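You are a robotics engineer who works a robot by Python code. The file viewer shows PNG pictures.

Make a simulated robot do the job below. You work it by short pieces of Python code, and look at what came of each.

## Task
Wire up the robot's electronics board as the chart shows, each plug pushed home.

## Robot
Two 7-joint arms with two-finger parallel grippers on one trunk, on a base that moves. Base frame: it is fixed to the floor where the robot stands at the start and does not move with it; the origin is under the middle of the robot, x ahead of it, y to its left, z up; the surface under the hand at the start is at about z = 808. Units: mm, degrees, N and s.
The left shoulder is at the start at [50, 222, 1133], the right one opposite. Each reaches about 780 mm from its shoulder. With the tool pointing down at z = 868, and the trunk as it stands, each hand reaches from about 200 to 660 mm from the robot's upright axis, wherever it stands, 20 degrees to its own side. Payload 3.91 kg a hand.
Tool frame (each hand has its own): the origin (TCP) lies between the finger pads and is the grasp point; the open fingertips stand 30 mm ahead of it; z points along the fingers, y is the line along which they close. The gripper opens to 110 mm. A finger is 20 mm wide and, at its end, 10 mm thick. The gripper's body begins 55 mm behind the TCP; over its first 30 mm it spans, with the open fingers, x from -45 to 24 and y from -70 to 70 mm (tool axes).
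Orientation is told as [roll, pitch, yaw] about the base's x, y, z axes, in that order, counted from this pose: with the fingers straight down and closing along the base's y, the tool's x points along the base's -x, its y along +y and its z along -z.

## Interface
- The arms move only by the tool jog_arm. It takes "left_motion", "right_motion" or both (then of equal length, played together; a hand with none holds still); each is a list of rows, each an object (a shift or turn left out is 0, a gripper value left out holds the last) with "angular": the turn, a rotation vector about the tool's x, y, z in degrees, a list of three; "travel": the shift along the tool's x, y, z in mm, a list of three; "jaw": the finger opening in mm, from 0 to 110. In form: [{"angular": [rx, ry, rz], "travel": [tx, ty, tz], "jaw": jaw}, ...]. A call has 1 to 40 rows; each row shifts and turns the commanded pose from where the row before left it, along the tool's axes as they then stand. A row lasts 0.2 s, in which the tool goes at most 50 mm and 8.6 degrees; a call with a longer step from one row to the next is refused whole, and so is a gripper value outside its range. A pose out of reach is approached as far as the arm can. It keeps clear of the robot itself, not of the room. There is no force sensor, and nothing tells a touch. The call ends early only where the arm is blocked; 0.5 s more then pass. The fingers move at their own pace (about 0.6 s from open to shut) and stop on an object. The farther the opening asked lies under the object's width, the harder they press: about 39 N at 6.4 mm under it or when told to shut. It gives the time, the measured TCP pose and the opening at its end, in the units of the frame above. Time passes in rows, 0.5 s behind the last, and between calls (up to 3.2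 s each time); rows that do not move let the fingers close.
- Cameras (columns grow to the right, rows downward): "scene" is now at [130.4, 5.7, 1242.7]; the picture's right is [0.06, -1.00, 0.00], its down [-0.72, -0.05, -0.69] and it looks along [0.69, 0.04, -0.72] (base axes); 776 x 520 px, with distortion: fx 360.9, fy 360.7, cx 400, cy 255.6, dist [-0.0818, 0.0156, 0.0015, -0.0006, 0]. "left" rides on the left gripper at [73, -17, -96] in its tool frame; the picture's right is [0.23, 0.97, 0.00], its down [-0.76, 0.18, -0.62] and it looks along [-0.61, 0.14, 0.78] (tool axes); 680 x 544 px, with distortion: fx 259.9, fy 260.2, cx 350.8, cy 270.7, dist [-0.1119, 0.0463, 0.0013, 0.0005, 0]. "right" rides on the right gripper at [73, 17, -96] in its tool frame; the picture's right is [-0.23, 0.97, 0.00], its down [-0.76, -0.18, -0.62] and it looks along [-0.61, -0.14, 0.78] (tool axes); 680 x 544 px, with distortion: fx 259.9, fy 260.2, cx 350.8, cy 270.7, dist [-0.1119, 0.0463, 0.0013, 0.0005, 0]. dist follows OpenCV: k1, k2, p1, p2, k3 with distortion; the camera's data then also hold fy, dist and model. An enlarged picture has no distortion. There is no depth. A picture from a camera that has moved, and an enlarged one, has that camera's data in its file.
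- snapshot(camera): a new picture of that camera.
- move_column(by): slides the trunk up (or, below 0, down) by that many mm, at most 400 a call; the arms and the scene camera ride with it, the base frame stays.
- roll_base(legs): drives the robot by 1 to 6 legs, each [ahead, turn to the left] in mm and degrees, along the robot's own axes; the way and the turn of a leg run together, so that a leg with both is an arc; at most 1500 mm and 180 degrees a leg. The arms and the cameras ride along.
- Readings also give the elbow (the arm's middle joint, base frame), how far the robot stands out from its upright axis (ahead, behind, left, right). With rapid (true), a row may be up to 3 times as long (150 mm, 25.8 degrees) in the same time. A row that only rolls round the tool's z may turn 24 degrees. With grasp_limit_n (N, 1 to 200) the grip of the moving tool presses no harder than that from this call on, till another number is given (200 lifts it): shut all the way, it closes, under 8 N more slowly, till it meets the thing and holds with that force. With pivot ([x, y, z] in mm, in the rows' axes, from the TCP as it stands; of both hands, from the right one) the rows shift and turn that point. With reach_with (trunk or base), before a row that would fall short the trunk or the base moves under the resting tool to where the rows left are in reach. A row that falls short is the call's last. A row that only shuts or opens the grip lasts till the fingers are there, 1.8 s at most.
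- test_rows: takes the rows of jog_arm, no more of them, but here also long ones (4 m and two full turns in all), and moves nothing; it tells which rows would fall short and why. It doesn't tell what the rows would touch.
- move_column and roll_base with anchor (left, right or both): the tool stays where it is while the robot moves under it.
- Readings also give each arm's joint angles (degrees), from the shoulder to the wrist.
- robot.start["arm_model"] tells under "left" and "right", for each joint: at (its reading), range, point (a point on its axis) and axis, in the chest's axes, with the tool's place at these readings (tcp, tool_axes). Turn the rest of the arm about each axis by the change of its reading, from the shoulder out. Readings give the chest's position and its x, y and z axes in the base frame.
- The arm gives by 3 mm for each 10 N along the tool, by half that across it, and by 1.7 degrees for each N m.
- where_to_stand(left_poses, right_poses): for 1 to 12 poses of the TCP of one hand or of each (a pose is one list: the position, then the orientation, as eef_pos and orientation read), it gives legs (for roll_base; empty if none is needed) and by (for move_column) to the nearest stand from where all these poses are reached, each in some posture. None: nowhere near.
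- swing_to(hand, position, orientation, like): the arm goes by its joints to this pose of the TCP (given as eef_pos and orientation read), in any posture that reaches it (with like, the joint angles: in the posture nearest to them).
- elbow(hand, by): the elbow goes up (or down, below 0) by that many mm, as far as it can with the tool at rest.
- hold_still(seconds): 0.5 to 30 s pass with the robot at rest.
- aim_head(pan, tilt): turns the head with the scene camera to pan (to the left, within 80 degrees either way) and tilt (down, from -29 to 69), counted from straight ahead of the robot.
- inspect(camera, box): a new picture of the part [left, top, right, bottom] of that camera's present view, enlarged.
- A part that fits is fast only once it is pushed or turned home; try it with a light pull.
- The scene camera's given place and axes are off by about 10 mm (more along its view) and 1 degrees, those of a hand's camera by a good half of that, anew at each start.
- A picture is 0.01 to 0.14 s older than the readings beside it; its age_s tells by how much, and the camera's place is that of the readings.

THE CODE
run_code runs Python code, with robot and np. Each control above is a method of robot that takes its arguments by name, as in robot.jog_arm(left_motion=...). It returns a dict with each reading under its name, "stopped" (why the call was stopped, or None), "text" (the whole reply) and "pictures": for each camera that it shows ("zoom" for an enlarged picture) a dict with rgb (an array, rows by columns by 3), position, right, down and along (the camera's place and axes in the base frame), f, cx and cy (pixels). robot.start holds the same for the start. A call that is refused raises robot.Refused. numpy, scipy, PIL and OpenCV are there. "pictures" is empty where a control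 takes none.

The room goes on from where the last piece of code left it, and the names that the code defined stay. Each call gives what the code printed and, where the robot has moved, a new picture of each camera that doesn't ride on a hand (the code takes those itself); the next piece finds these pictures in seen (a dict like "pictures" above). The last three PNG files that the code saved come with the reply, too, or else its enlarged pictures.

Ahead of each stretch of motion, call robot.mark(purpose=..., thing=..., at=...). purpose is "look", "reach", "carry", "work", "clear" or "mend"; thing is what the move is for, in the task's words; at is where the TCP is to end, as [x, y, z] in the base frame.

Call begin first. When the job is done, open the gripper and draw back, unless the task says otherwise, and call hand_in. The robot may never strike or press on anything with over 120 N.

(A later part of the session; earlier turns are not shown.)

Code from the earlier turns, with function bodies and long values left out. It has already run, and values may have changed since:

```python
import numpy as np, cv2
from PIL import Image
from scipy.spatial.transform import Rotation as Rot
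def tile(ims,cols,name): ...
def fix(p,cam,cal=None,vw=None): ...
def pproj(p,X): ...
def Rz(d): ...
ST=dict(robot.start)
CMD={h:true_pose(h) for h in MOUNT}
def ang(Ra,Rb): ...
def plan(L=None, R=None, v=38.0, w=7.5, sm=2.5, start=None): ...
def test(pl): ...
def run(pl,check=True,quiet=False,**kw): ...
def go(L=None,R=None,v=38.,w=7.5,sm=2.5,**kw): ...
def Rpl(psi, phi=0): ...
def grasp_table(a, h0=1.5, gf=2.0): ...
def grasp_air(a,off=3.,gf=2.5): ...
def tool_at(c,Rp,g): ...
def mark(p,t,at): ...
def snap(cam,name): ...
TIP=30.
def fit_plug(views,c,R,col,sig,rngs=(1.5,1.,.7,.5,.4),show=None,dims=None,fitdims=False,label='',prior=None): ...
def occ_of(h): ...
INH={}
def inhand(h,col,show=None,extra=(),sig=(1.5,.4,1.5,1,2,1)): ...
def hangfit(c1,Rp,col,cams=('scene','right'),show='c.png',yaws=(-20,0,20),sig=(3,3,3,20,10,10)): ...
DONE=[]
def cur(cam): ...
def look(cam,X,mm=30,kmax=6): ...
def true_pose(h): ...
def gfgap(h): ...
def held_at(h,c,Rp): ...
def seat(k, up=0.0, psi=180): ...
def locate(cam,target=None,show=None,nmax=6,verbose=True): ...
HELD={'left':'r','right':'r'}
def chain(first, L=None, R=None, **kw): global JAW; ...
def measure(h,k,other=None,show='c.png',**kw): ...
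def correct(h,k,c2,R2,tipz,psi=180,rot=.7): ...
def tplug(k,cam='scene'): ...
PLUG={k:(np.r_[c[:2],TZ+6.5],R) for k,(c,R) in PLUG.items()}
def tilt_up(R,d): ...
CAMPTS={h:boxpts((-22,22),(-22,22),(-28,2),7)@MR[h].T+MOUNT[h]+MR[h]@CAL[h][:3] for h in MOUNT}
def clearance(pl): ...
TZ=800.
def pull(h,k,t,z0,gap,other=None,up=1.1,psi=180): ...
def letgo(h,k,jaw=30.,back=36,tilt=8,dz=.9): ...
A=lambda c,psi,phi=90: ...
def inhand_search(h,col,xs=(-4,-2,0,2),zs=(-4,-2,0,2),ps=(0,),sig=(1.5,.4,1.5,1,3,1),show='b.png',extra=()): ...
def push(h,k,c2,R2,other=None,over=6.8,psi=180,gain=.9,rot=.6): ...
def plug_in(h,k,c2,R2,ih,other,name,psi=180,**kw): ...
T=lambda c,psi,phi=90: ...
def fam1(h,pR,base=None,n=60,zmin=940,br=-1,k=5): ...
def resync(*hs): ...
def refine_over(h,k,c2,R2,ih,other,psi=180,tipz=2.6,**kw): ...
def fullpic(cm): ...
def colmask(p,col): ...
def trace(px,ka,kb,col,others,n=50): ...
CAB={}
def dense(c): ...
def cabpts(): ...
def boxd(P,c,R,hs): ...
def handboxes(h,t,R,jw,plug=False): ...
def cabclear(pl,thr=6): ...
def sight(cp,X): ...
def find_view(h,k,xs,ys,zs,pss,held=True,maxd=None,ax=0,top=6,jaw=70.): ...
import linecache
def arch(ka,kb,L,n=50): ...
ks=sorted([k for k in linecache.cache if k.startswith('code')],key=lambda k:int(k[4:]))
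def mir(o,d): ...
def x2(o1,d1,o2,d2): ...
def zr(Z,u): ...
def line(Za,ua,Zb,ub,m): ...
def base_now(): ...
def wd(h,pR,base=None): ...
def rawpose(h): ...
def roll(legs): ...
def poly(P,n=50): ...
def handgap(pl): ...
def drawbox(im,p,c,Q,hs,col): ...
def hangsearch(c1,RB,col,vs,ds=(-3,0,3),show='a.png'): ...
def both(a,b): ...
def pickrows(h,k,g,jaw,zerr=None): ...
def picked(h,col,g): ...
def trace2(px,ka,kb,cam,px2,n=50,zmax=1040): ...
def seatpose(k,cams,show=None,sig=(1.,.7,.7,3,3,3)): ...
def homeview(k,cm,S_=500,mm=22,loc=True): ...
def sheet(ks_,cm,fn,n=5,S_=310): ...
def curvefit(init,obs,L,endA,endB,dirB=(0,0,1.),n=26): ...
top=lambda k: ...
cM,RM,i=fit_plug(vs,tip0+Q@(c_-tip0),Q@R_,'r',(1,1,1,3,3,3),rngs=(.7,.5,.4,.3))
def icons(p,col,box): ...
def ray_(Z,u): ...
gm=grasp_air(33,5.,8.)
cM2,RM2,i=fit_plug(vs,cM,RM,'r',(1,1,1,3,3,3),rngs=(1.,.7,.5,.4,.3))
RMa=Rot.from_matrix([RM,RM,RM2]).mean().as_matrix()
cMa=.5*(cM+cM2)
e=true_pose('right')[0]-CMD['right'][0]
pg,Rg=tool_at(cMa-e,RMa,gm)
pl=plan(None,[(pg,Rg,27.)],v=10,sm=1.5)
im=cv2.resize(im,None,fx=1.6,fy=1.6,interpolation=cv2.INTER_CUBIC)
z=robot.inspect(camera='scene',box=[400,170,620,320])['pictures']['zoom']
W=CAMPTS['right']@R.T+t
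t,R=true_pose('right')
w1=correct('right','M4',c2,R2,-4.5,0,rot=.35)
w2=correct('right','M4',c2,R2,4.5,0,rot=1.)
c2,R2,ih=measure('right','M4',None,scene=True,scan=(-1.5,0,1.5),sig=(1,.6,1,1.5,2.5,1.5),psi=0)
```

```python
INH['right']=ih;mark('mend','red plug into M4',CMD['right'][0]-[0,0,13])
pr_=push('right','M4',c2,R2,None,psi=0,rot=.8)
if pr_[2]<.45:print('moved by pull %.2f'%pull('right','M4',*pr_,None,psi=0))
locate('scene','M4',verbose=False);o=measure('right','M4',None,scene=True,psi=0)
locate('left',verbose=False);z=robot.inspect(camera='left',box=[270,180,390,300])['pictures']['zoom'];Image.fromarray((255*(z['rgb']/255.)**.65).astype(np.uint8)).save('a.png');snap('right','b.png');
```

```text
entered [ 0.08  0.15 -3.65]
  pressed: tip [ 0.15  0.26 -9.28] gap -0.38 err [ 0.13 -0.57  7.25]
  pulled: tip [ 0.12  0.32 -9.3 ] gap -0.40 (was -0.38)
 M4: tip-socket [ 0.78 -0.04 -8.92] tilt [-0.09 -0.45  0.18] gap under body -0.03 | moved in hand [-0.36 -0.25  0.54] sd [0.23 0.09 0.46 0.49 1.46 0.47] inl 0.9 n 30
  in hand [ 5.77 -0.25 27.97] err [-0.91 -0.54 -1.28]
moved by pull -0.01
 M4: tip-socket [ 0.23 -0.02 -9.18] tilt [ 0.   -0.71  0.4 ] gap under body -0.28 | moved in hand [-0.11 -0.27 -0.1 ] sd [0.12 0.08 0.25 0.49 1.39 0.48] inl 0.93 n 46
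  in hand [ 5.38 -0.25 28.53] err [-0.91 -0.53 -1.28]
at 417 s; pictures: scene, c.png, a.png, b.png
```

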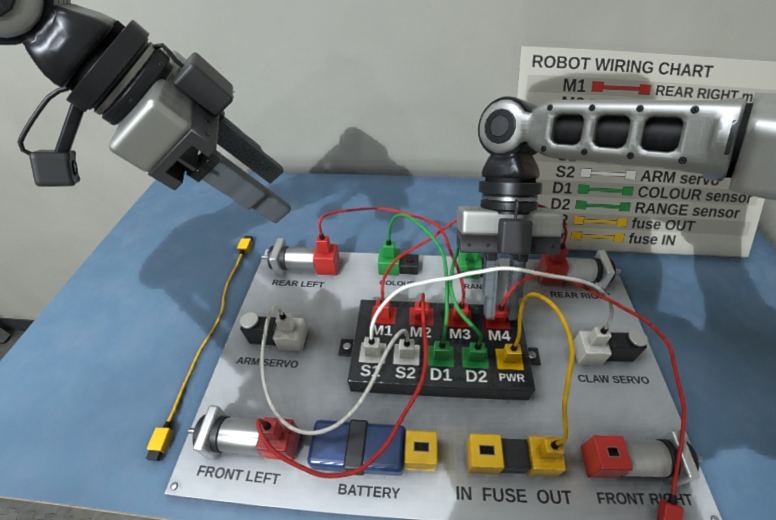

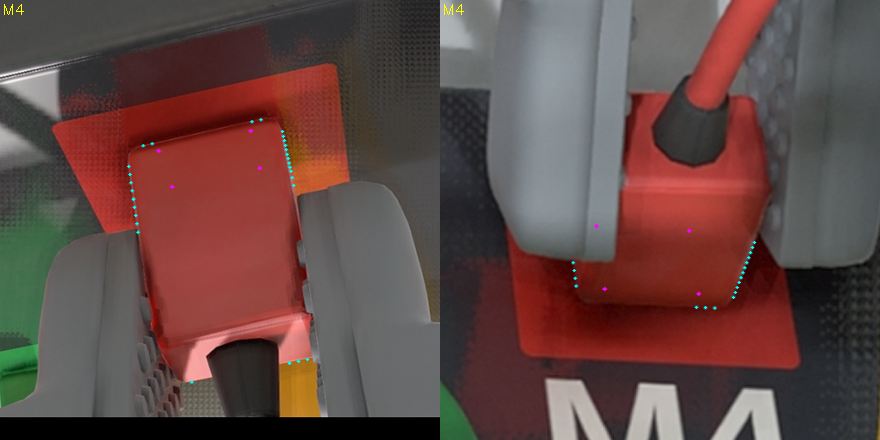

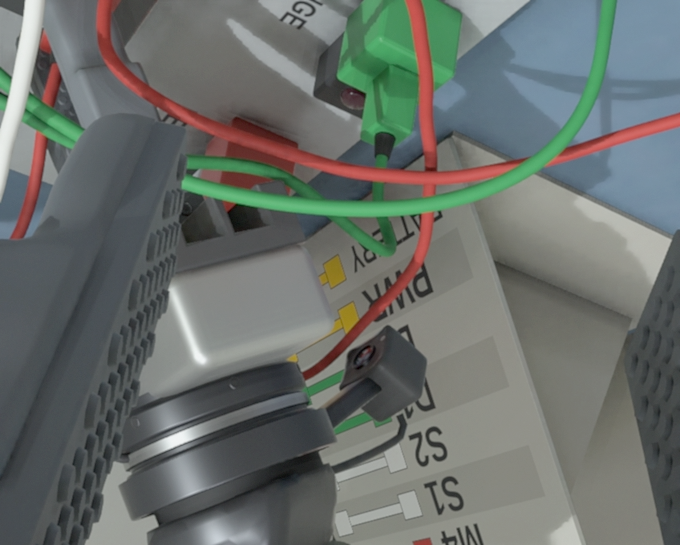

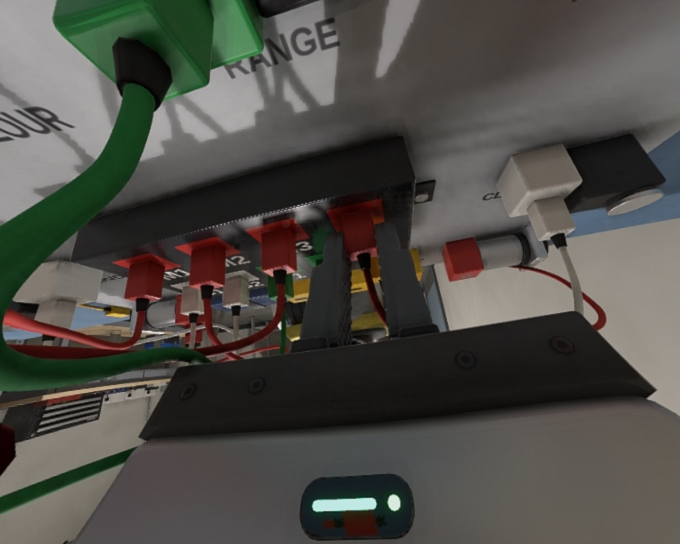

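```python
DONE.remove('M4');op,bk=letgo('right','M4',jaw=26.,dz=1.2);t,R=op[-1][:2]
gr=grasp_air(35,6.,6.)
Rw=[(t+[13,-1,21],tilt_up(R,3),27.),tool_at([565,-106,912],Rpl(360,86),gm)+(28.,),tool_at([570,-128,970],Rpl(360,84),gm)+(30.,),tool_at([562,-190,1025],Rpl(325,72),gr)+(32.,),tool_at([535,-232,1020],Rpl(250,58),gr)+(32.,),tool_at([515,-240,995],Rpl(188,52),gr)+(32.,)]
pl=chain({'right':op},None,Rw,v=[12,20,28,34,36,36],w=10,sm=2.5);clearance(pl);cabclear(pl,10)
def rowmax(pl):
    return {h:(round(max(np.linalg.norm(b[0]-a[0]) for a,b in zip(o[:-1],o[1:])),1),round(max(ang(a[1],b[1]) for a,b in zip(o[:-1],o[1:])),1)) for h,o in pl.items()}
print(rowmax(pl))
if rowmax(pl)['right'][1]>8.5:pl=chain({'right':op},None,Rw,v=[12,20,28,34,36,36],w=8.2,sm=2.5)
print(rowmax(pl),test(pl))
mark('clear','red plug in M4',Rw[-1][0]);run(pl);snap('right','a.png');snap('left','b.png');
```

```text
clear right 29 {'finger': (4.1, 2, [546, -103, 858]), 'body': (57.4, 1, [578, -40, 919]), 'cam': (37.5, 1, [679, -81, 890])}
 cables right 29 {('finger', 'M4'): (6.2, 1, [541, -97, 890]), ('rail', 'M3'): (2.6, 2, [591, -29, 906]), ('rail', 'D2'): (-16.1, 4, [575, -47, 949]), ('body', 'D2'): (-13.2, 2, [610, -48, 945]), ('cam', 'M1'): (-5.1, 2, [666, -116, 925])}
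{'right': (np.float64(25.7), np.float64(9.8))}
{'right': (np.float64(25.5), np.float64(8.0))} every row is in reach
rows 33 t 424.3 chest z 1133.0
 right: cmd [ 518.1  -239.56 1023.4 ] err [-1.19  1.   -0.53] rot [-0.16  0.21 -0.  ] eef-err [-0.3   0.06 -0.1 ] gap 32.0 q [ 129   54 -122  115  112  -85   44] elb [ 342 -457 1242]
at 424 s; pictures: scene, a.png, b.png
```

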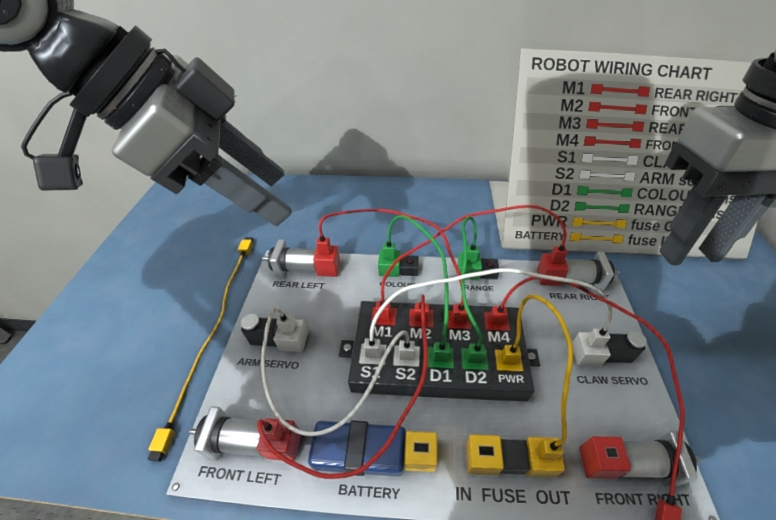

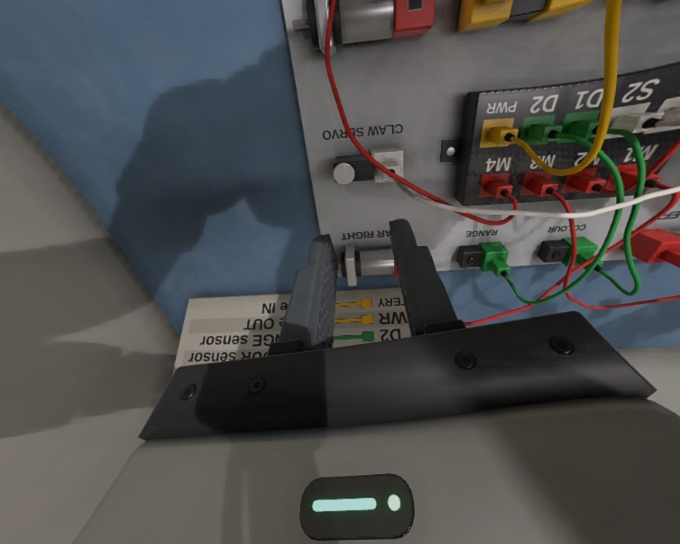

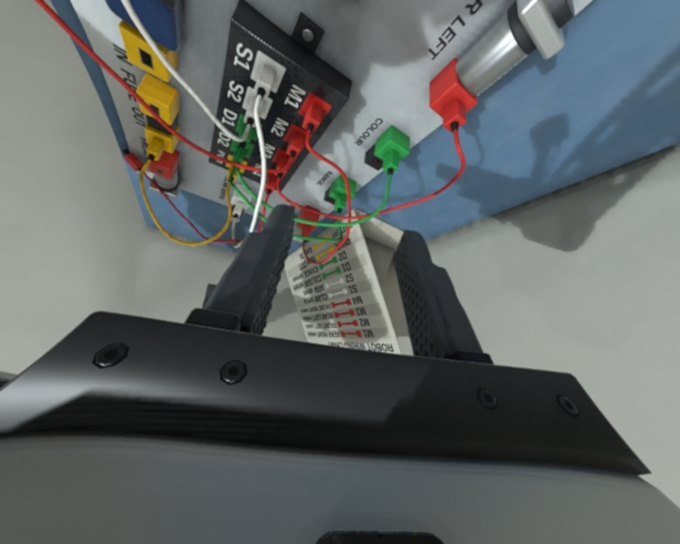

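```python
sheet(['M4','M3','D2','RNG','RR'],'scene','a.png');A_=np.array(Image.open('a.png'));sheet(['M4','M3','D2','RNG','CLAW'],'right','a.png');Image.fromarray(np.vstack([A_,np.array(Image.open('a.png'))])).save('a.png')
for b in(-10,-30,-50):print(b,round(wd('right',tool_at(*seat('FR',25),gr),(b,0,0,1133))))
mark('mend','red plug of the front right motor',[345,-240,1023]);roll([[-172,0]])
for cm in('scene','right','left'):locate(cm,verbose=False)
oc=occ_of('left')+occ_of('right');c0=np.array([335,-238.8,818.7]);vs=[(look(cm,c0,26),oc) for cm in('scene','right','left')];out=[]
for rl in(-30,-15,0,15,30):
    for dx in(-2,0,2):
        o=fit_plug(vs,c0+[dx,0,0],Rpl(172,49)@Rot.from_euler('x',rl,degrees=True).as_matrix(),'r',(3,3,3,20,10,10),rngs=(2.5,1.8,1.2,.8,.5,.4));out.append((o[2]['inl']*o[2]['n'],o))
s_,(cF,RF,i)=max(out,key=lambda o:o[0]);tile(i['ims'],3,'b.png');print(cF,RF.round(2),i['inl'],Rot.from_matrix(RF).as_euler('ZYX',degrees=True))
```

```text
-10 235
-30 254
-50 273
t 426.0 None [-35.5, 3.8, -0.0] [-34.6, 0.2, 1134.1]
 turn 0.16 shift [array([-172.8 ,    0.82,   -0.07]), array([-173.88,   -0.33,    0.05])]
 left: cmd [ 371.32  162.56 1041.95] err [-0.14 -1.59  0.56] rot [-0.06  0.23  0.12] eef-err [-1.02 -1.76  2.15] gap 54.7 q [ 96  65 -83 120 105 -67 -12] elb [ 157  483 1151]
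 right: cmd [ 345.31 -239.35 1023.4 ] err [-2.28  0.45 -0.48] rot [ 0.    0.15 -0.  ] eef-err [-1.71 -0.55 -1.2 ] gap 32.0 q [ 129   54 -122  115  112  -85   44] elb [ 163 -456 1242]
[ 336.17 -238.71  819.92] [[-0.82 -0.22 -0.53]
 [ 0.19 -0.97  0.13]
 [-0.54  0.    0.84]] 0.82 [167.2   32.92   0.28]
at 426 s; pictures: scene, a.png, b.png
```

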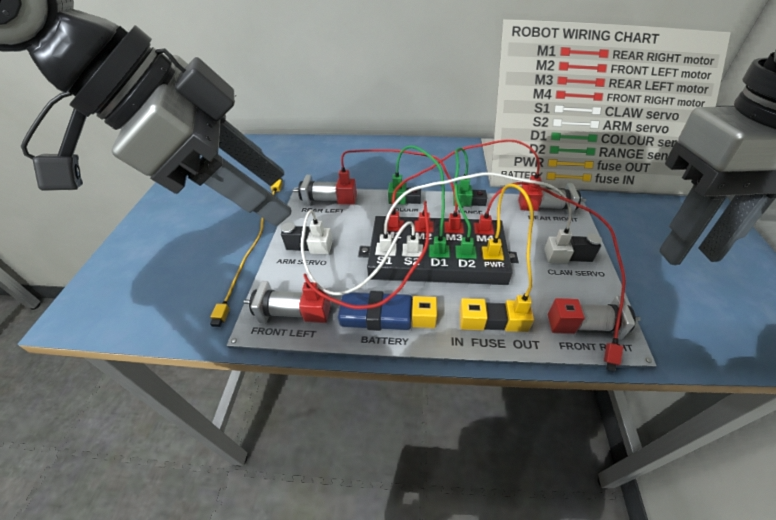

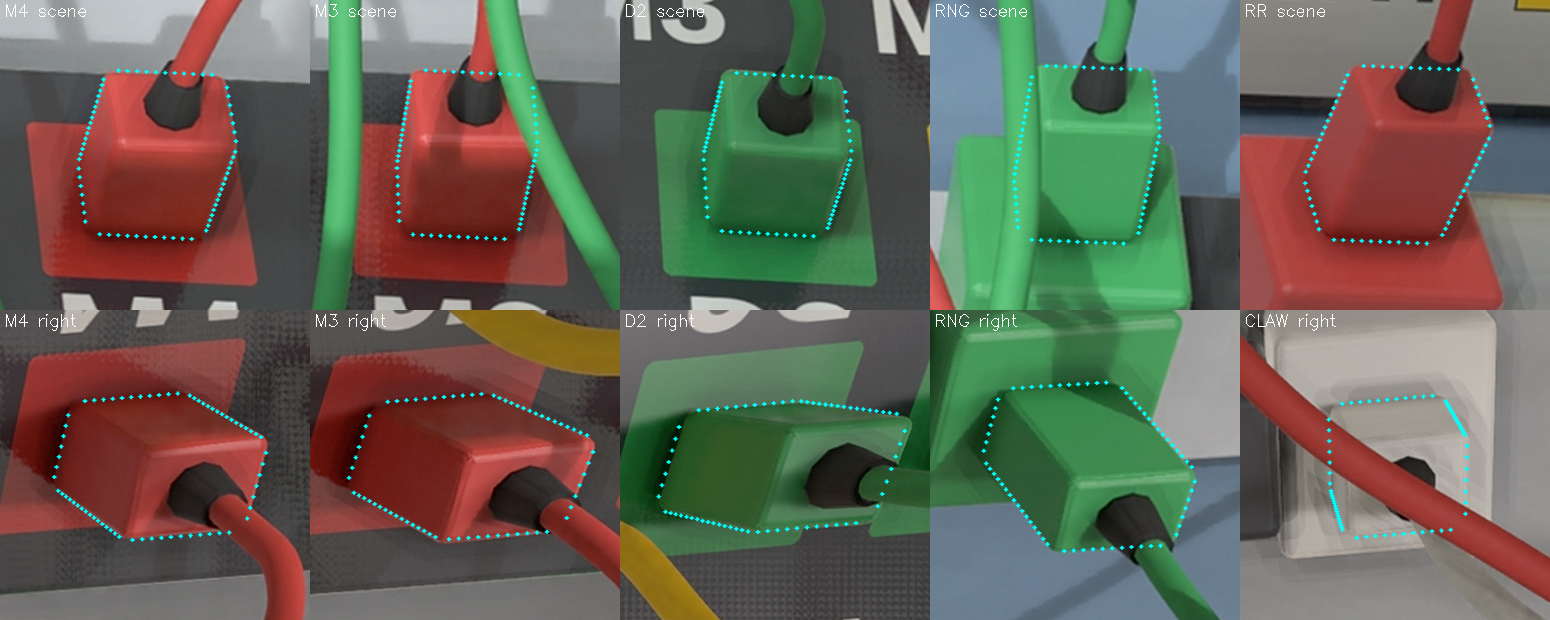

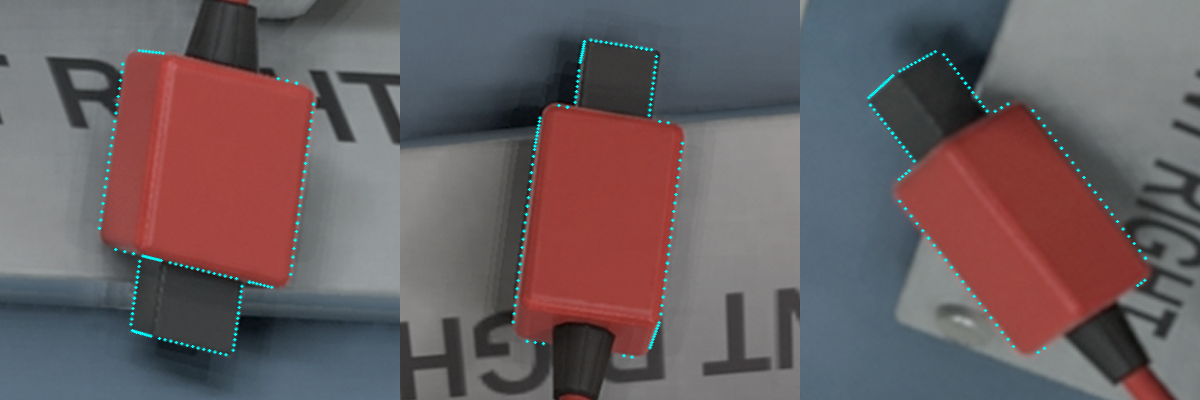

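```python
gr=grasp_air(35,6.,3.5);pg,Rg=tool_at(cF,RF,gr);e=true_pose('right')[0]-CMD['right'][0]
CAB['M4'][-1]=cF-RF[:,0]*21
tplug('yL1');gL=grasp_table(35,1.2,4.2);pgl,Rgl=tool_at(*PLUG['yL1'],gL)
Rw=[(pg+[-8,2,95],Rot.from_matrix([Rg,Rg,CMD['right'][1]]).mean().as_matrix(),30.),(pg+[-4,1,45],Rg,28.),(pg+[-2,0,20]-e,Rg,27.)]
Lw=[tool_at([540,250,975],Rpl(55,45),gL)+(40.,),(pgl+[-25,-2,75],Rpl(10,10)@gL[1],32.),(pgl+[0,0,22],Rgl,30.)]
pl=plan(Lw,Rw,v=[38,36,22],sm=2.5);clearance(pl);cabclear(pl,10);print(test(pl));clearance({'right':[(pg,Rg,27.)],'left':[(pgl,Rgl,28.)]});cabclear({'right':[(pg,Rg,27.)],'left':[(pgl,Rgl,28.)]},10)
print(test({'right':pl['right']+plan(None,[(pg,Rg,27.),tool_at([345,-228,880],Rpl(172,50),gr),tool_at([372,-195,905],Rpl(180,80),gr),tool_at(*seat('FR',13),gr),tool_at(*seat('FR',-7),gr)],start={'right':Rw[-1]})['right']}))
```

```text
yL1 scene [682.28 301.25 806.5 ] 2.3 0.54
 clear left 23 {'finger': (15.0, 22, [650, 270, 847]), 'body': (11.8, 23, [610, 241, 862]), 'cam': (110.8, 23, [610, 287, 952])}
 clear right 23 {'finger': (10.7, 23, [350, -256, 860]), 'body': (43.6, 23, [396, -253, 898]), 'cam': (138.4, 23, [325, -227, 986])}
 cables left 23 {}
 cables right 23 {}
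every row is in reach
 clear right 1 {'finger': (2.7, 1, [363, -216, 845]), 'body': (22.8, 1, [397, -252, 877]), 'cam': (118.4, 1, [333, -230, 967])}
 clear left 1 {'finger': (2.6, 1, [677, 325, 803]), 'body': (5.8, 1, [615, 242, 847]), 'cam': (90.1, 1, [610, 287, 930])}
 cables right 1 {('box', 'M4'): (5.0, 1, [433, -254, 883])}
 cables left 1 {}
every row is in reach
at 426 s; pictures: scene, 11990_zoom.png
```

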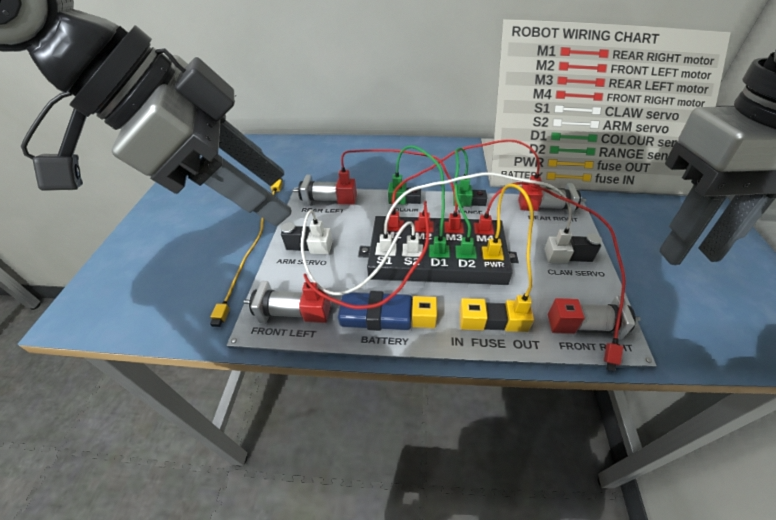

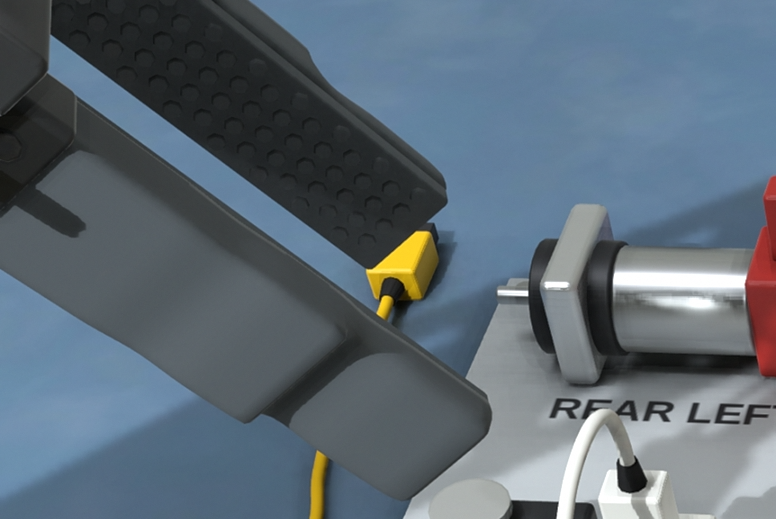

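```python
PLUG['yL1']=(np.array([683.,302.5,807.]),Rz(2.));pgl,Rgl=tool_at(PLUG['yL1'][0],Rz(-5),gL)
Lw=[tool_at([540,255,975],Rpl(52,45),gL)+(40.,),(pgl+[-25,0,75],Rpl(4,10)@gL[1],32.),(pgl+[0,0,22],Rgl,31.)]
pl=plan(Lw,Rw,v=[38,36,22],sm=2.5);clearance({'left':pl['left']+[(pgl,Rgl,30.)]});print(test({'left':pl['left']+[(pgl,Rgl,30.)]}))
mark('mend','red plug of the front right motor',pg);run(pl)
for cm in('scene','right'):locate(cm,verbose=False)
cF2,RF2=hangfit(cF,RF,'r',cams=('scene','right'),show='c.png',yaws=(0,),sig=(2,2,2,5,5,5));print(cF2-cF,Rot.from_matrix(RF2).as_euler('ZYX',degrees=True));snap('right','a.png');snap('left','b.png');
```

```text
clear left 24 {'finger': (3.1, 24, [681, 328, 803]), 'body': (10.9, 24, [614, 251, 855]), 'cam': (94.9, 24, [610, 298, 930])}
every row is in reach
rows 23 t 431.5 chest z 1135.6
 left: cmd [660.58 304.46 849.1 ] err [-1.63 -1.63 -0.36] rot [-0.21  0.13  0.15] eef-err [-1.28 -1.96  0.1 ] gap 31.6 q [  75   39 -101   59   45  -19 -127] elb [ 249  394 1070]
 right: cmd [ 345.2  -241.22  865.18] err [-0.85  0.29  0.06] rot [-0.2   0.23 -0.02] eef-err [-0.8   0.62  0.02] gap 27.6 q [ 101   48 -124   98  114  -77   54] elb [ 221 -435 1165]
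 plug [ 336.2  -238.66  819.8 ] nose [-0.82  0.18 -0.54] top-face yaw 166.4 inl 0.77 sd [0.05 0.03 0.13 0.34 0.45 0.13]
[ 0.03  0.05 -0.12] [167.5   33.01   0.61]
at 432 s; pictures: scene, c.png, a.png, b.png
```

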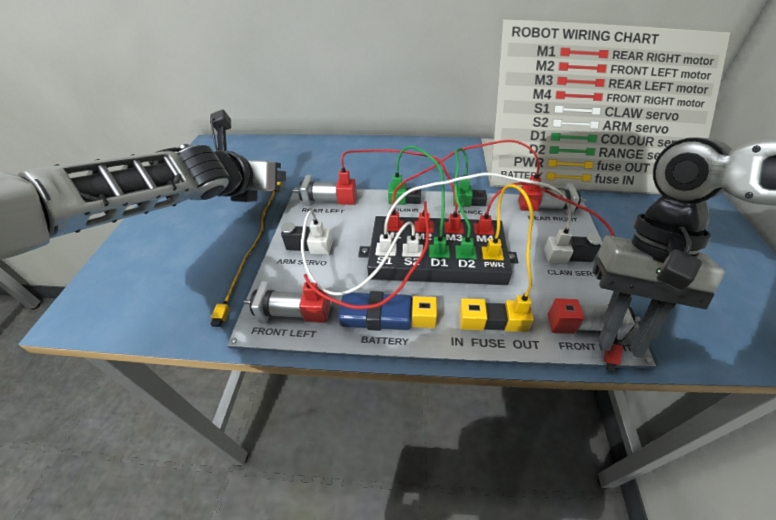

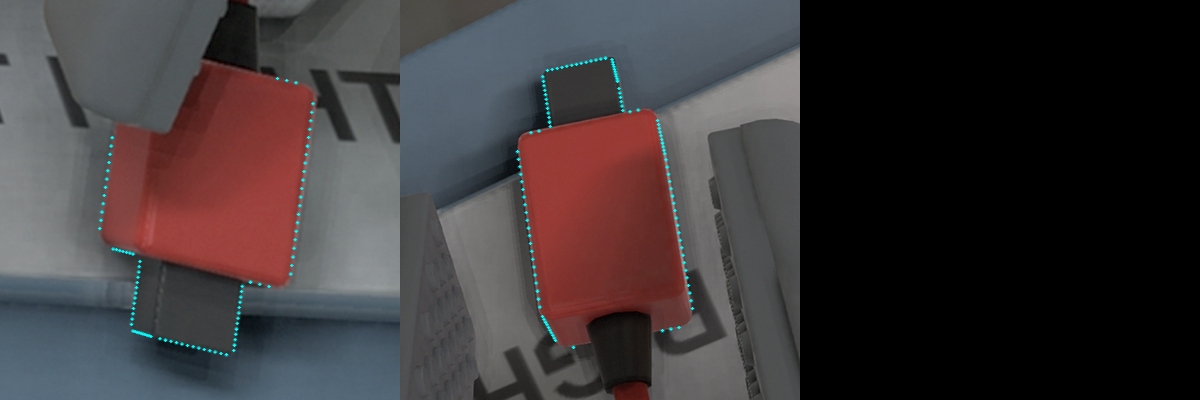

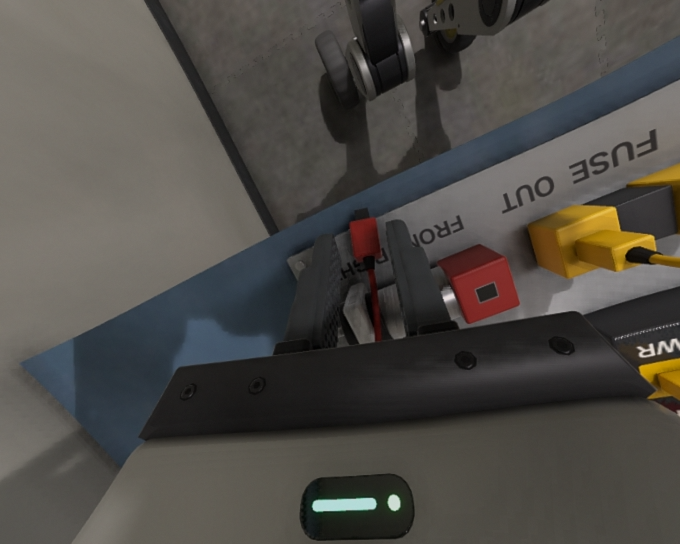

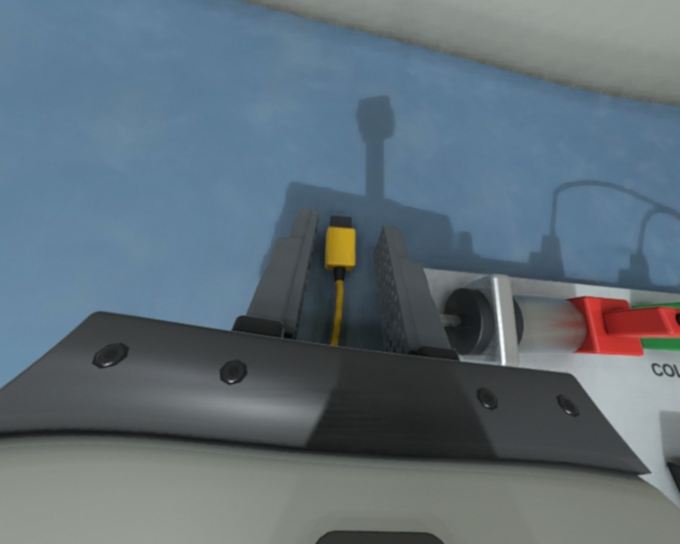

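```python
import inspect as _i
print(CMD['right'][0], true_pose('right')[0])
e=true_pose('right')[0]-CMD['right'][0]; pg,Rg=tool_at(cF2-e,RF2,gr); print(pg, Rg, Rg.T@(pg-CMD['right'][0]))
from PIL import Image
Image.fromarray(robot.snapshot(camera='right')['pictures']['right']['rgb']).save('a.png')
Image.fromarray(robot.snapshot(camera='scene')['pictures']['scene']['rgb']).save('b.png')
```

```text
[ 345.2  -241.22  865.18] [ 345.08 -241.23  864.55]
[ 346.22 -240.69  844.9 ] [[-0.9   0.22 -0.37]
 [ 0.21  0.97  0.08]
 [ 0.37 -0.01 -0.93]] [-8.41  0.93 18.47]
at 432 s; pictures: a.png, b.png
```

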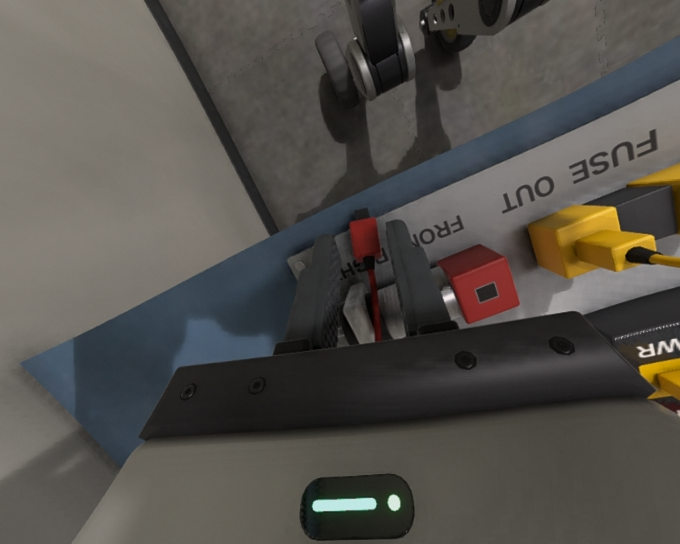

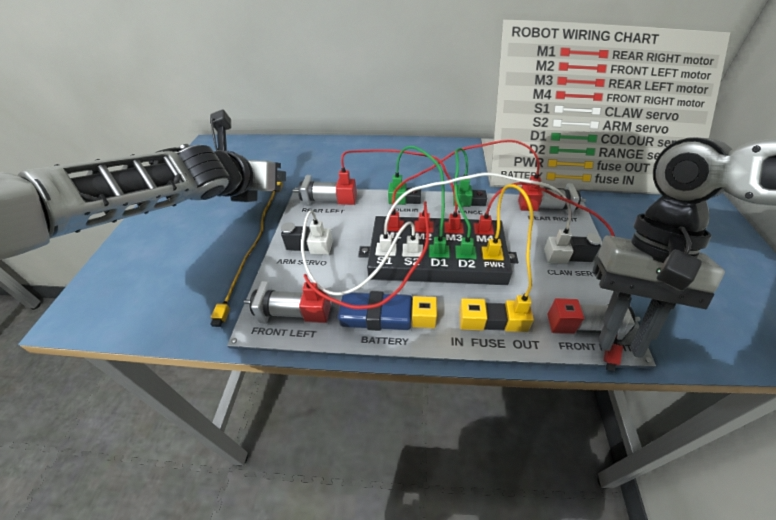

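```python
h='right'
pl=plan(R=[(pg,Rg,27.)],v=14,sm=1.5);pl[h]+=[(pg,Rg,27.),(pg,Rg,5.),(pg,Rg,5.)]
clearance(pl); print(len(pl['right']), list(pl.keys()))
locate('right',verbose=True);locate('scene',verbose=False)
o=hangfit(cF2,RF2,'r',('scene','right'),yaws=(0,),show='a.png');print(o)
for s in(-1,1):
    for x in(-10,10):print(pg+Rg@[x,s*13.5,TIP])
```

```text
clear right 6 {'finger': (2.5, 6, [357, -252, 851]), 'body': (23.4, 6, [397, -252, 878]), 'cam': (118.9, 3, [333, -229, 968])}
6 ['right']
  right ['FR', 'FOUT'] [ 0.64 -0.01 -0.76 -0.15 -0.04  0.02] inl 0.89 sd [0.39 0.33 0.37]
 plug [ 336.16 -238.61  819.9 ] nose [-0.82  0.18 -0.55] top-face yaw 165.0 inl 0.77 sd [0.05 0.03 0.14 0.35 0.46 0.12]
(array([ 336.16, -238.61,  819.9 ]), array([[-0.82, -0.23, -0.53],
       [ 0.18, -0.97,  0.14],
       [-0.55,  0.02,  0.83]]))
[ 341.25 -253.69  813.46]
[ 323.18 -249.51  820.95]
[ 347.25 -227.37  813.22]
[ 329.18 -223.18  820.71]
at 432 s; pictures: a.png
```

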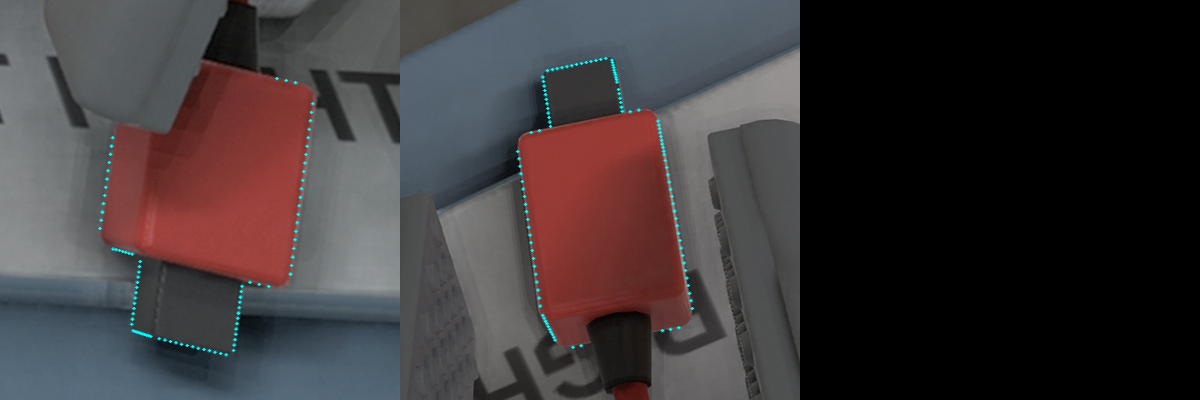

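```python
mark('mend','FRONT RIGHT motor plug',pg)
run(pl)
locate(h,verbose=False);locate('scene',verbose=False)
t,R=true_pose(h);HELD[h]='r'
INH[h]=(R.T@(cF2-t),gr[1].T);print('  expected',INH[h][0])
INH[h],i=inhand(h,'r','b.png',extra=('scene',),sig=(1.5,1,.5,.7,1.5,.7));print('  in hand',INH[h][0],i['inl'],'gf',gfgap(h))
print(INH[h][1], ST.get('right_gripper') if isinstance(ST,dict) else None)
```

```text
rows 6 t 433.1 chest z 1135.6
 right: cmd [ 346.22 -240.69  844.9 ] err [-1.96 -0.27  1.16] rot [ 0.01  0.32 -0.28] eef-err [-2.22 -0.31 -0.2 ] gap 16.0 q [  98   47 -124   97  112  -75   53] elb [ 228 -427 1156]
  expected [-0.72  0.38 27.23]
  in hand [-0.39 -0.19 26.37] 0.75 gf (np.float64(2.98), np.float64(6.29))
[[ 0.59 -0.01  0.81]
 [-0.02 -1.    0.01]
 [ 0.81 -0.02 -0.59]] None
at 433 s; pictures: scene, b.png
```

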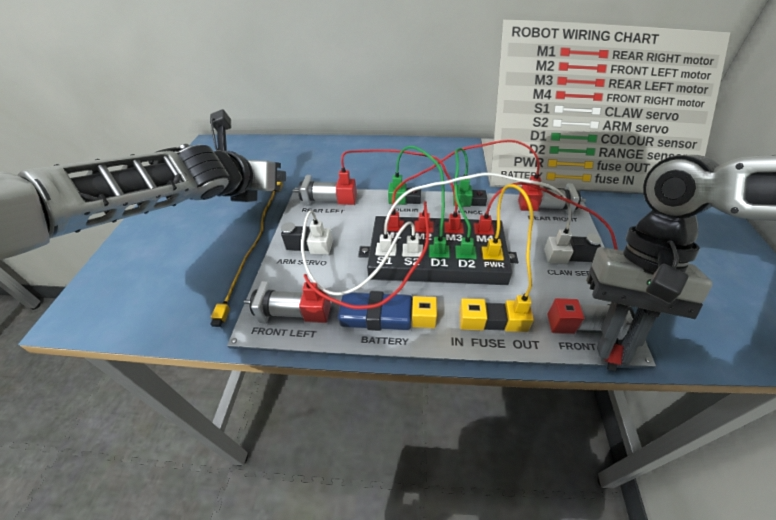

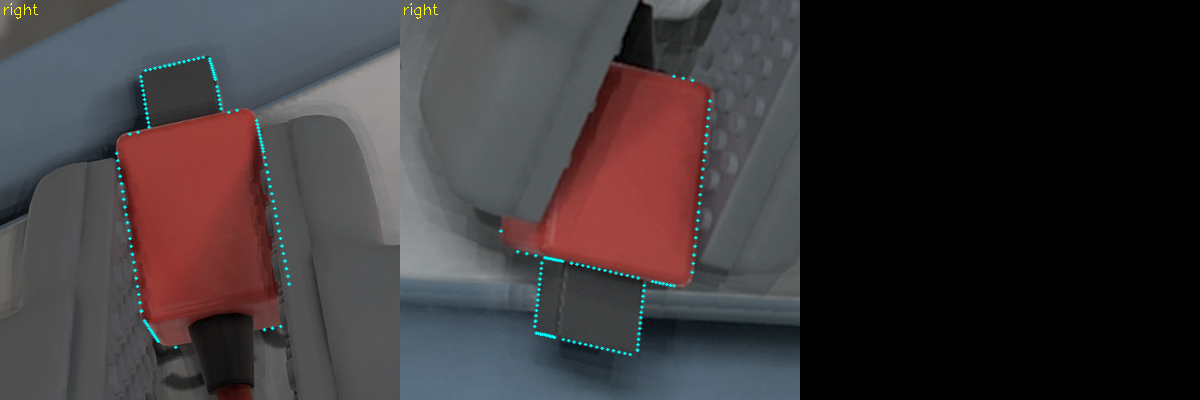

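```python
ws=[held_at('right',[336,-237,838],Rpl(168,35)),held_at('right',[345,-228,880],Rpl(172,52)),held_at('right',[372,-195,902],Rpl(180,80)),held_at('right',*seat('FR',13))]
ws=[(w[0],w[1],5.) for w in ws]
pl=plan(R=ws,v=18,sm=2.5);clearance(pl);cabclear(pl,10);test(pl);print(len(pl['right']))
for w in ws:print(w[0])
```

```text
 clear right 12 {'finger': (3.2, 1, [357, -252, 855]), 'body': (27.6, 1, [396, -252, 882]), 'cam': (99.8, 12, [243, -193, 900])}
 cables right 12 {('finger', 'M4'): (6.4, 1, [356, -242, 836]), ('box', 'M4'): (9.6, 1, [436, -254, 886]), ('plug', 'M4'): (2.8, 2, [355, -242, 834])}
12
[ 344.05 -238.99  863.04]
[ 345.56 -228.35  906.37]
[ 360.15 -195.27  925.56]
[ 370.09 -186.64  892.57]
at 433 s; pictures: scene
```

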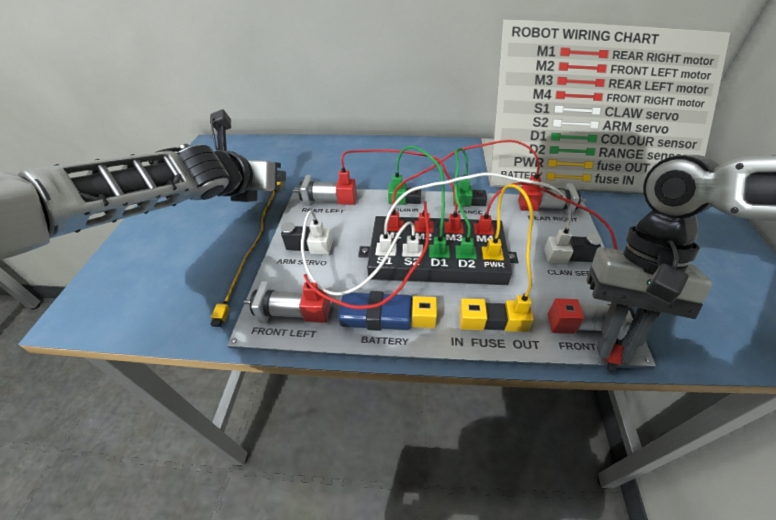

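```python
mark('mend','FRONT RIGHT motor plug',ws[-1][0])
run(pl)
o=measure('right','FR',None,scene=True);
```

```text
rows 12 t 435.9 chest z 1135.7
 right: cmd [ 370.09 -186.64  892.57] err [-1.89  1.32 -0.24] rot [ 0.14  0.25 -0.07] eef-err [-0.49 -0.66 -0.57] gap 15.8 q [ 101   53 -124  135   37  -66   98] elb [ 207 -447 1164]
 FR: tip-socket [-0.44  0.9   3.91] tilt [ 0.47  0.25 -0.42] gap under body 12.81 | moved in hand [ 0.23 -0.04 -0.33] sd [0.2  0.13 0.43 0.47 0.65 0.37] inl 0.75 n 51
  in hand [-0.52 -0.16 26.76] err [-0.57  0.69  0.13]
at 436 s; pictures: scene, c.png
```

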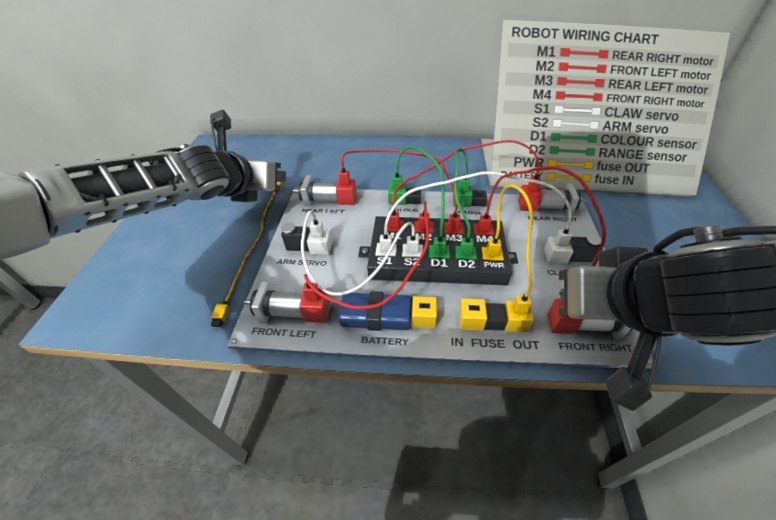

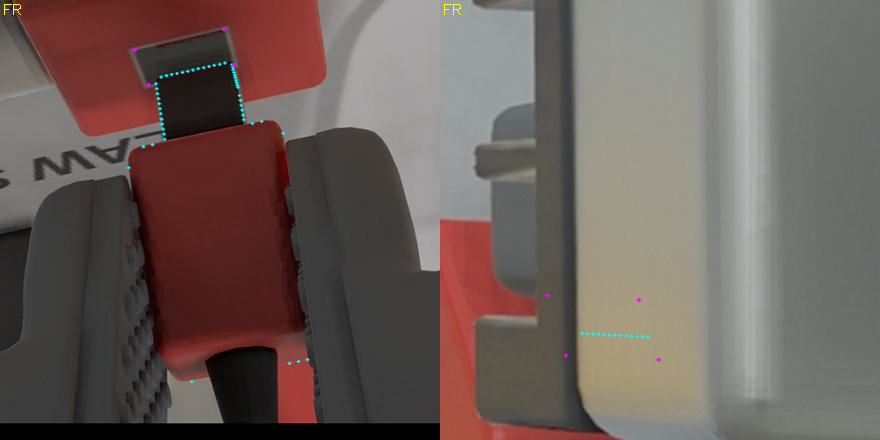

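```python
o=measure('right','FR',None,scene=False)
```

```text
 FR: tip-socket [-0.45  0.9   3.91] tilt [ 0.47  0.25 -0.42] gap under body 12.81 | moved in hand [ 0.23 -0.04 -0.32] sd [0.2  0.13 0.44 0.47 0.65 0.37] inl 0.94 n 51
  in hand [-0.51 -0.16 26.75] err [-0.57  0.68  0.12]
at 436 s; pictures: c.png
```

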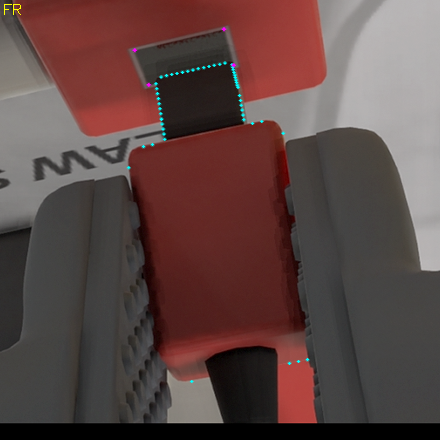

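```python
pr=plug_in('right','FR',*o,None,'FRONT RIGHT motor plug')
```

```text
gf (np.float64(3.21), np.float64(6.62))
  entered [ 0.47 -0.26 -3.48]
  pressed: tip [ 0.42 -0.2  -8.99] gap -0.09 err [-1.96  0.73  7.33]
  pulled: tip [ 0.44 -0.19 -9.02] gap -0.12 (was -0.09)
 FR: tip-socket [ 0.52 -0.07 -9.21] tilt [ 0.22  0.05 -0.39] gap under body -0.31 | moved in hand [ 0.15 -0.05 -0.06] sd [0.27 0.17 0.87 0.69 1.49 0.56] inl 1.0 n 6
  in hand [-0.47 -0.11 26.9 ] err [-0.09  0.57 -1.41]
  moved by pull -0.03
at 439 s; pictures: scene, c.png
```

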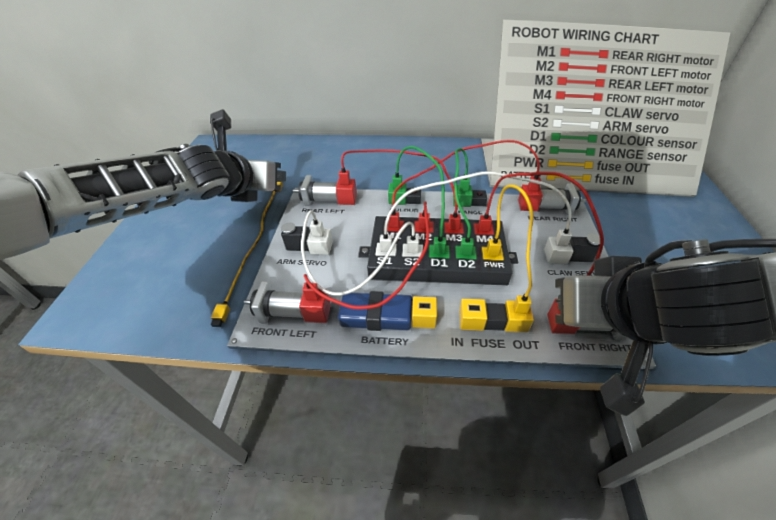

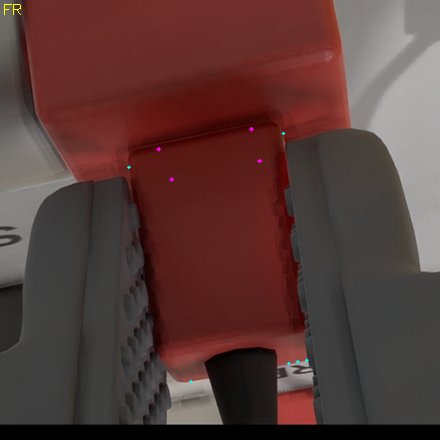

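```python
print(PLUG.get('yL1'),PLUG.get('yL0'));print(CMD['left'],true_pose('left')[0]);print(list(CAB), DONE)
```

```text
(array([683. , 302.5, 807. ]), array([[ 1.  , -0.03,  0.  ],
       [ 0.03,  1.  ,  0.  ],
       [ 0.  ,  0.  ,  1.  ]])) (array([375.44, 290.19, 807.  ]), array([[-1.  ,  0.04, -0.  ],
       [-0.04, -1.  , -0.  ],
       [-0.  , -0.  ,  1.  ]]))
(array([660.58, 304.46, 849.1 ]), array([[ 0.57, -0.09,  0.82],
       [-0.05, -1.  , -0.07],
       [ 0.82,  0.  , -0.57]])) [659.05 302.62 848.52]
['M1', 'M3', 'M2', 'D2', 'D1', 'S2', 'S1', 'PWR', 'M4'] ['RR', 'M1', 'M3', 'RL', 'M2', 'FL', 'RNG', 'D2', 'COL', 'D1', 'S2', 'ARM', 'CLAW', 'S1', 'PWR', 'FOUT', 'M4']
at 439 s; pictures: none, as the robot has not moved
```

```python
locate('left',verbose=True)
print(gL)
plL=pickrows('left','yL1',gL,31.)
print(plL['left'][-1][0],plL['left'][-1][1]);clearance(plL)
print(CMD['right'][0])
Image.fromarray(robot.snapshot(camera='left')['pictures']['left']['rgb']).save('a.png')
```

```text
left ['RL'] [-0.53  0.39  0.05  0.04  0.05 -0.05] inl 0.91 sd [0.53 0.57 0.55]
(array([-22.51,   0.  ,  20.1 ]), array([[ 0.57,  0.  ,  0.82],
       [ 0.  , -1.  ,  0.  ],
       [ 0.82,  0.  , -0.57]]))
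  yL1 [682.94 301.47 807.  ] shift [-0.06 -1.03  0.  ] yaw 1.7 inl 0.91
 err [-2.16 -1.4  -0.57]
[662.6  302.19 827.77] [[ 0.57  0.03  0.82]
 [ 0.02 -1.    0.02]
 [ 0.82 -0.   -0.57]]
 clear left 7 {'finger': (3.8, 7, [682, 284, 804]), 'body': (3.9, 4, [618, 244, 848]), 'cam': (91.8, 7, [613, 289, 931])}
[ 370.39 -187.3   881.08]
at 439 s; pictures: b.png, a.png
```

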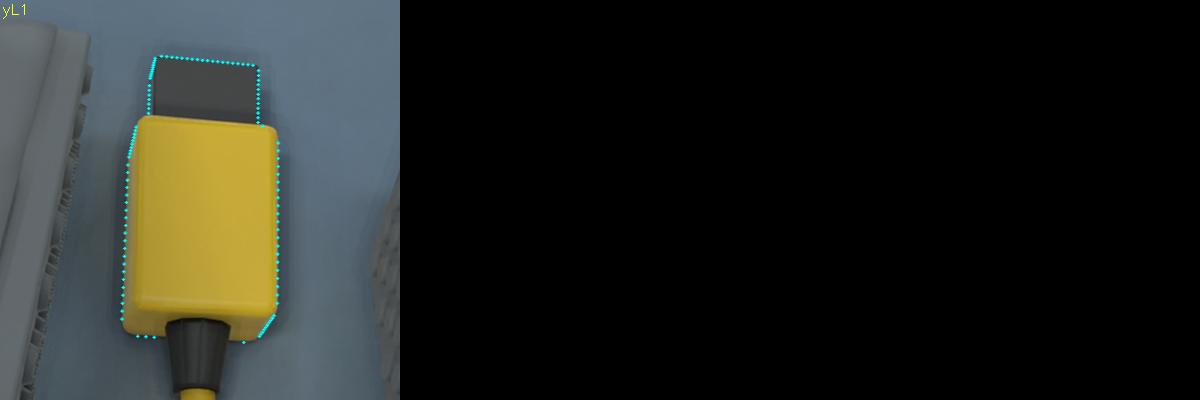

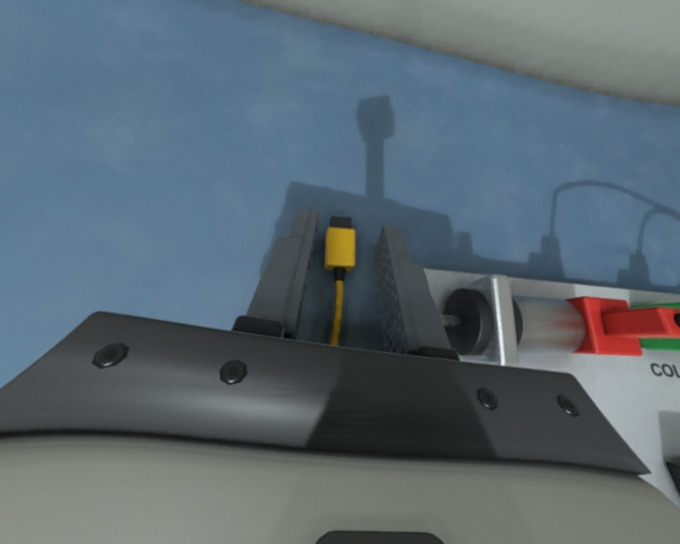

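```python
e=true_pose('left')[0]-CMD['left'][0]
c=np.r_[np.array([682.94,301.47])-e[:2],TZ+6.5+.5-e[2]];pg,Rg=tool_at(c,Rz(-4),gL)
plL=plan(L=[(pg,Rg,31.)],v=12,sm=1.5);plL['left']+=[(pg,Rg,31.),(pg,Rg,5.),(pg,Rg,5.)];clearance(plL)
op,bk=letgo('right','FR',jaw=25,dz=1.2,back=40,tilt=4)
plR=chain({'right':op},R=[bk],v=14,sm=1.5)
pl=both(plL,plR);print(len(pl['left']),len(plR['right']),bk[0]);clearance(plR)
mark('reach','BATTERY to fuse IN lead, far plug',pg)
run(pl)
locate('left',verbose=False);picked('left','y',gL)
```

```text
clear left 7 {'finger': (3.7, 7, [682, 322, 804]), 'body': (9.2, 4, [612, 251, 848]), 'cam': (94.8, 7, [612, 297, 931])}
7 7 [ 346.87 -187.92  916.24]
 clear right 7 {'finger': (3.3, 1, [383, -175, 870]), 'body': (56.3, 1, [349, -188, 926]), 'cam': (86.9, 2, [243, -195, 887])}
rows 7 t 441.1 chest z 1136.6
 left: cmd [662.64 304.44 827.67] err [-3.47 -1.54 -0.36] rot [-0.2   0.16  0.03] eef-err [-2.74 -1.04 -0.37] gap 15.6 q [  72   37  -99   56   41  -17 -124] elb [ 253  388 1056]
 right: cmd [ 346.87 -187.92  916.24] err [-1.9   2.31 -0.98] rot [-0.22  0.1   0.05] eef-err [-0.37  0.42 -0.14] gap 24.4 q [ 105   56 -121  140   47  -70   94] elb [ 193 -456 1172]
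  no landmarks left
   41 0.75 [-2.67  0.   31.74] pitch [-0.12 -0.13  0.25]
   41 0.73 [-2.7   0.01 31.82] pitch [-0.12 -0.09  0.24]
   40 0.78 [-1.67  0.   33.67] pitch [-0.05  0.02  0.03]
   15 0.46 [-6.27 -0.08 27.05] pitch [-0.    0.03  0.39]
  gf (np.float64(6.13), np.float64(11.37))
at 441 s; pictures: scene, c.png
```

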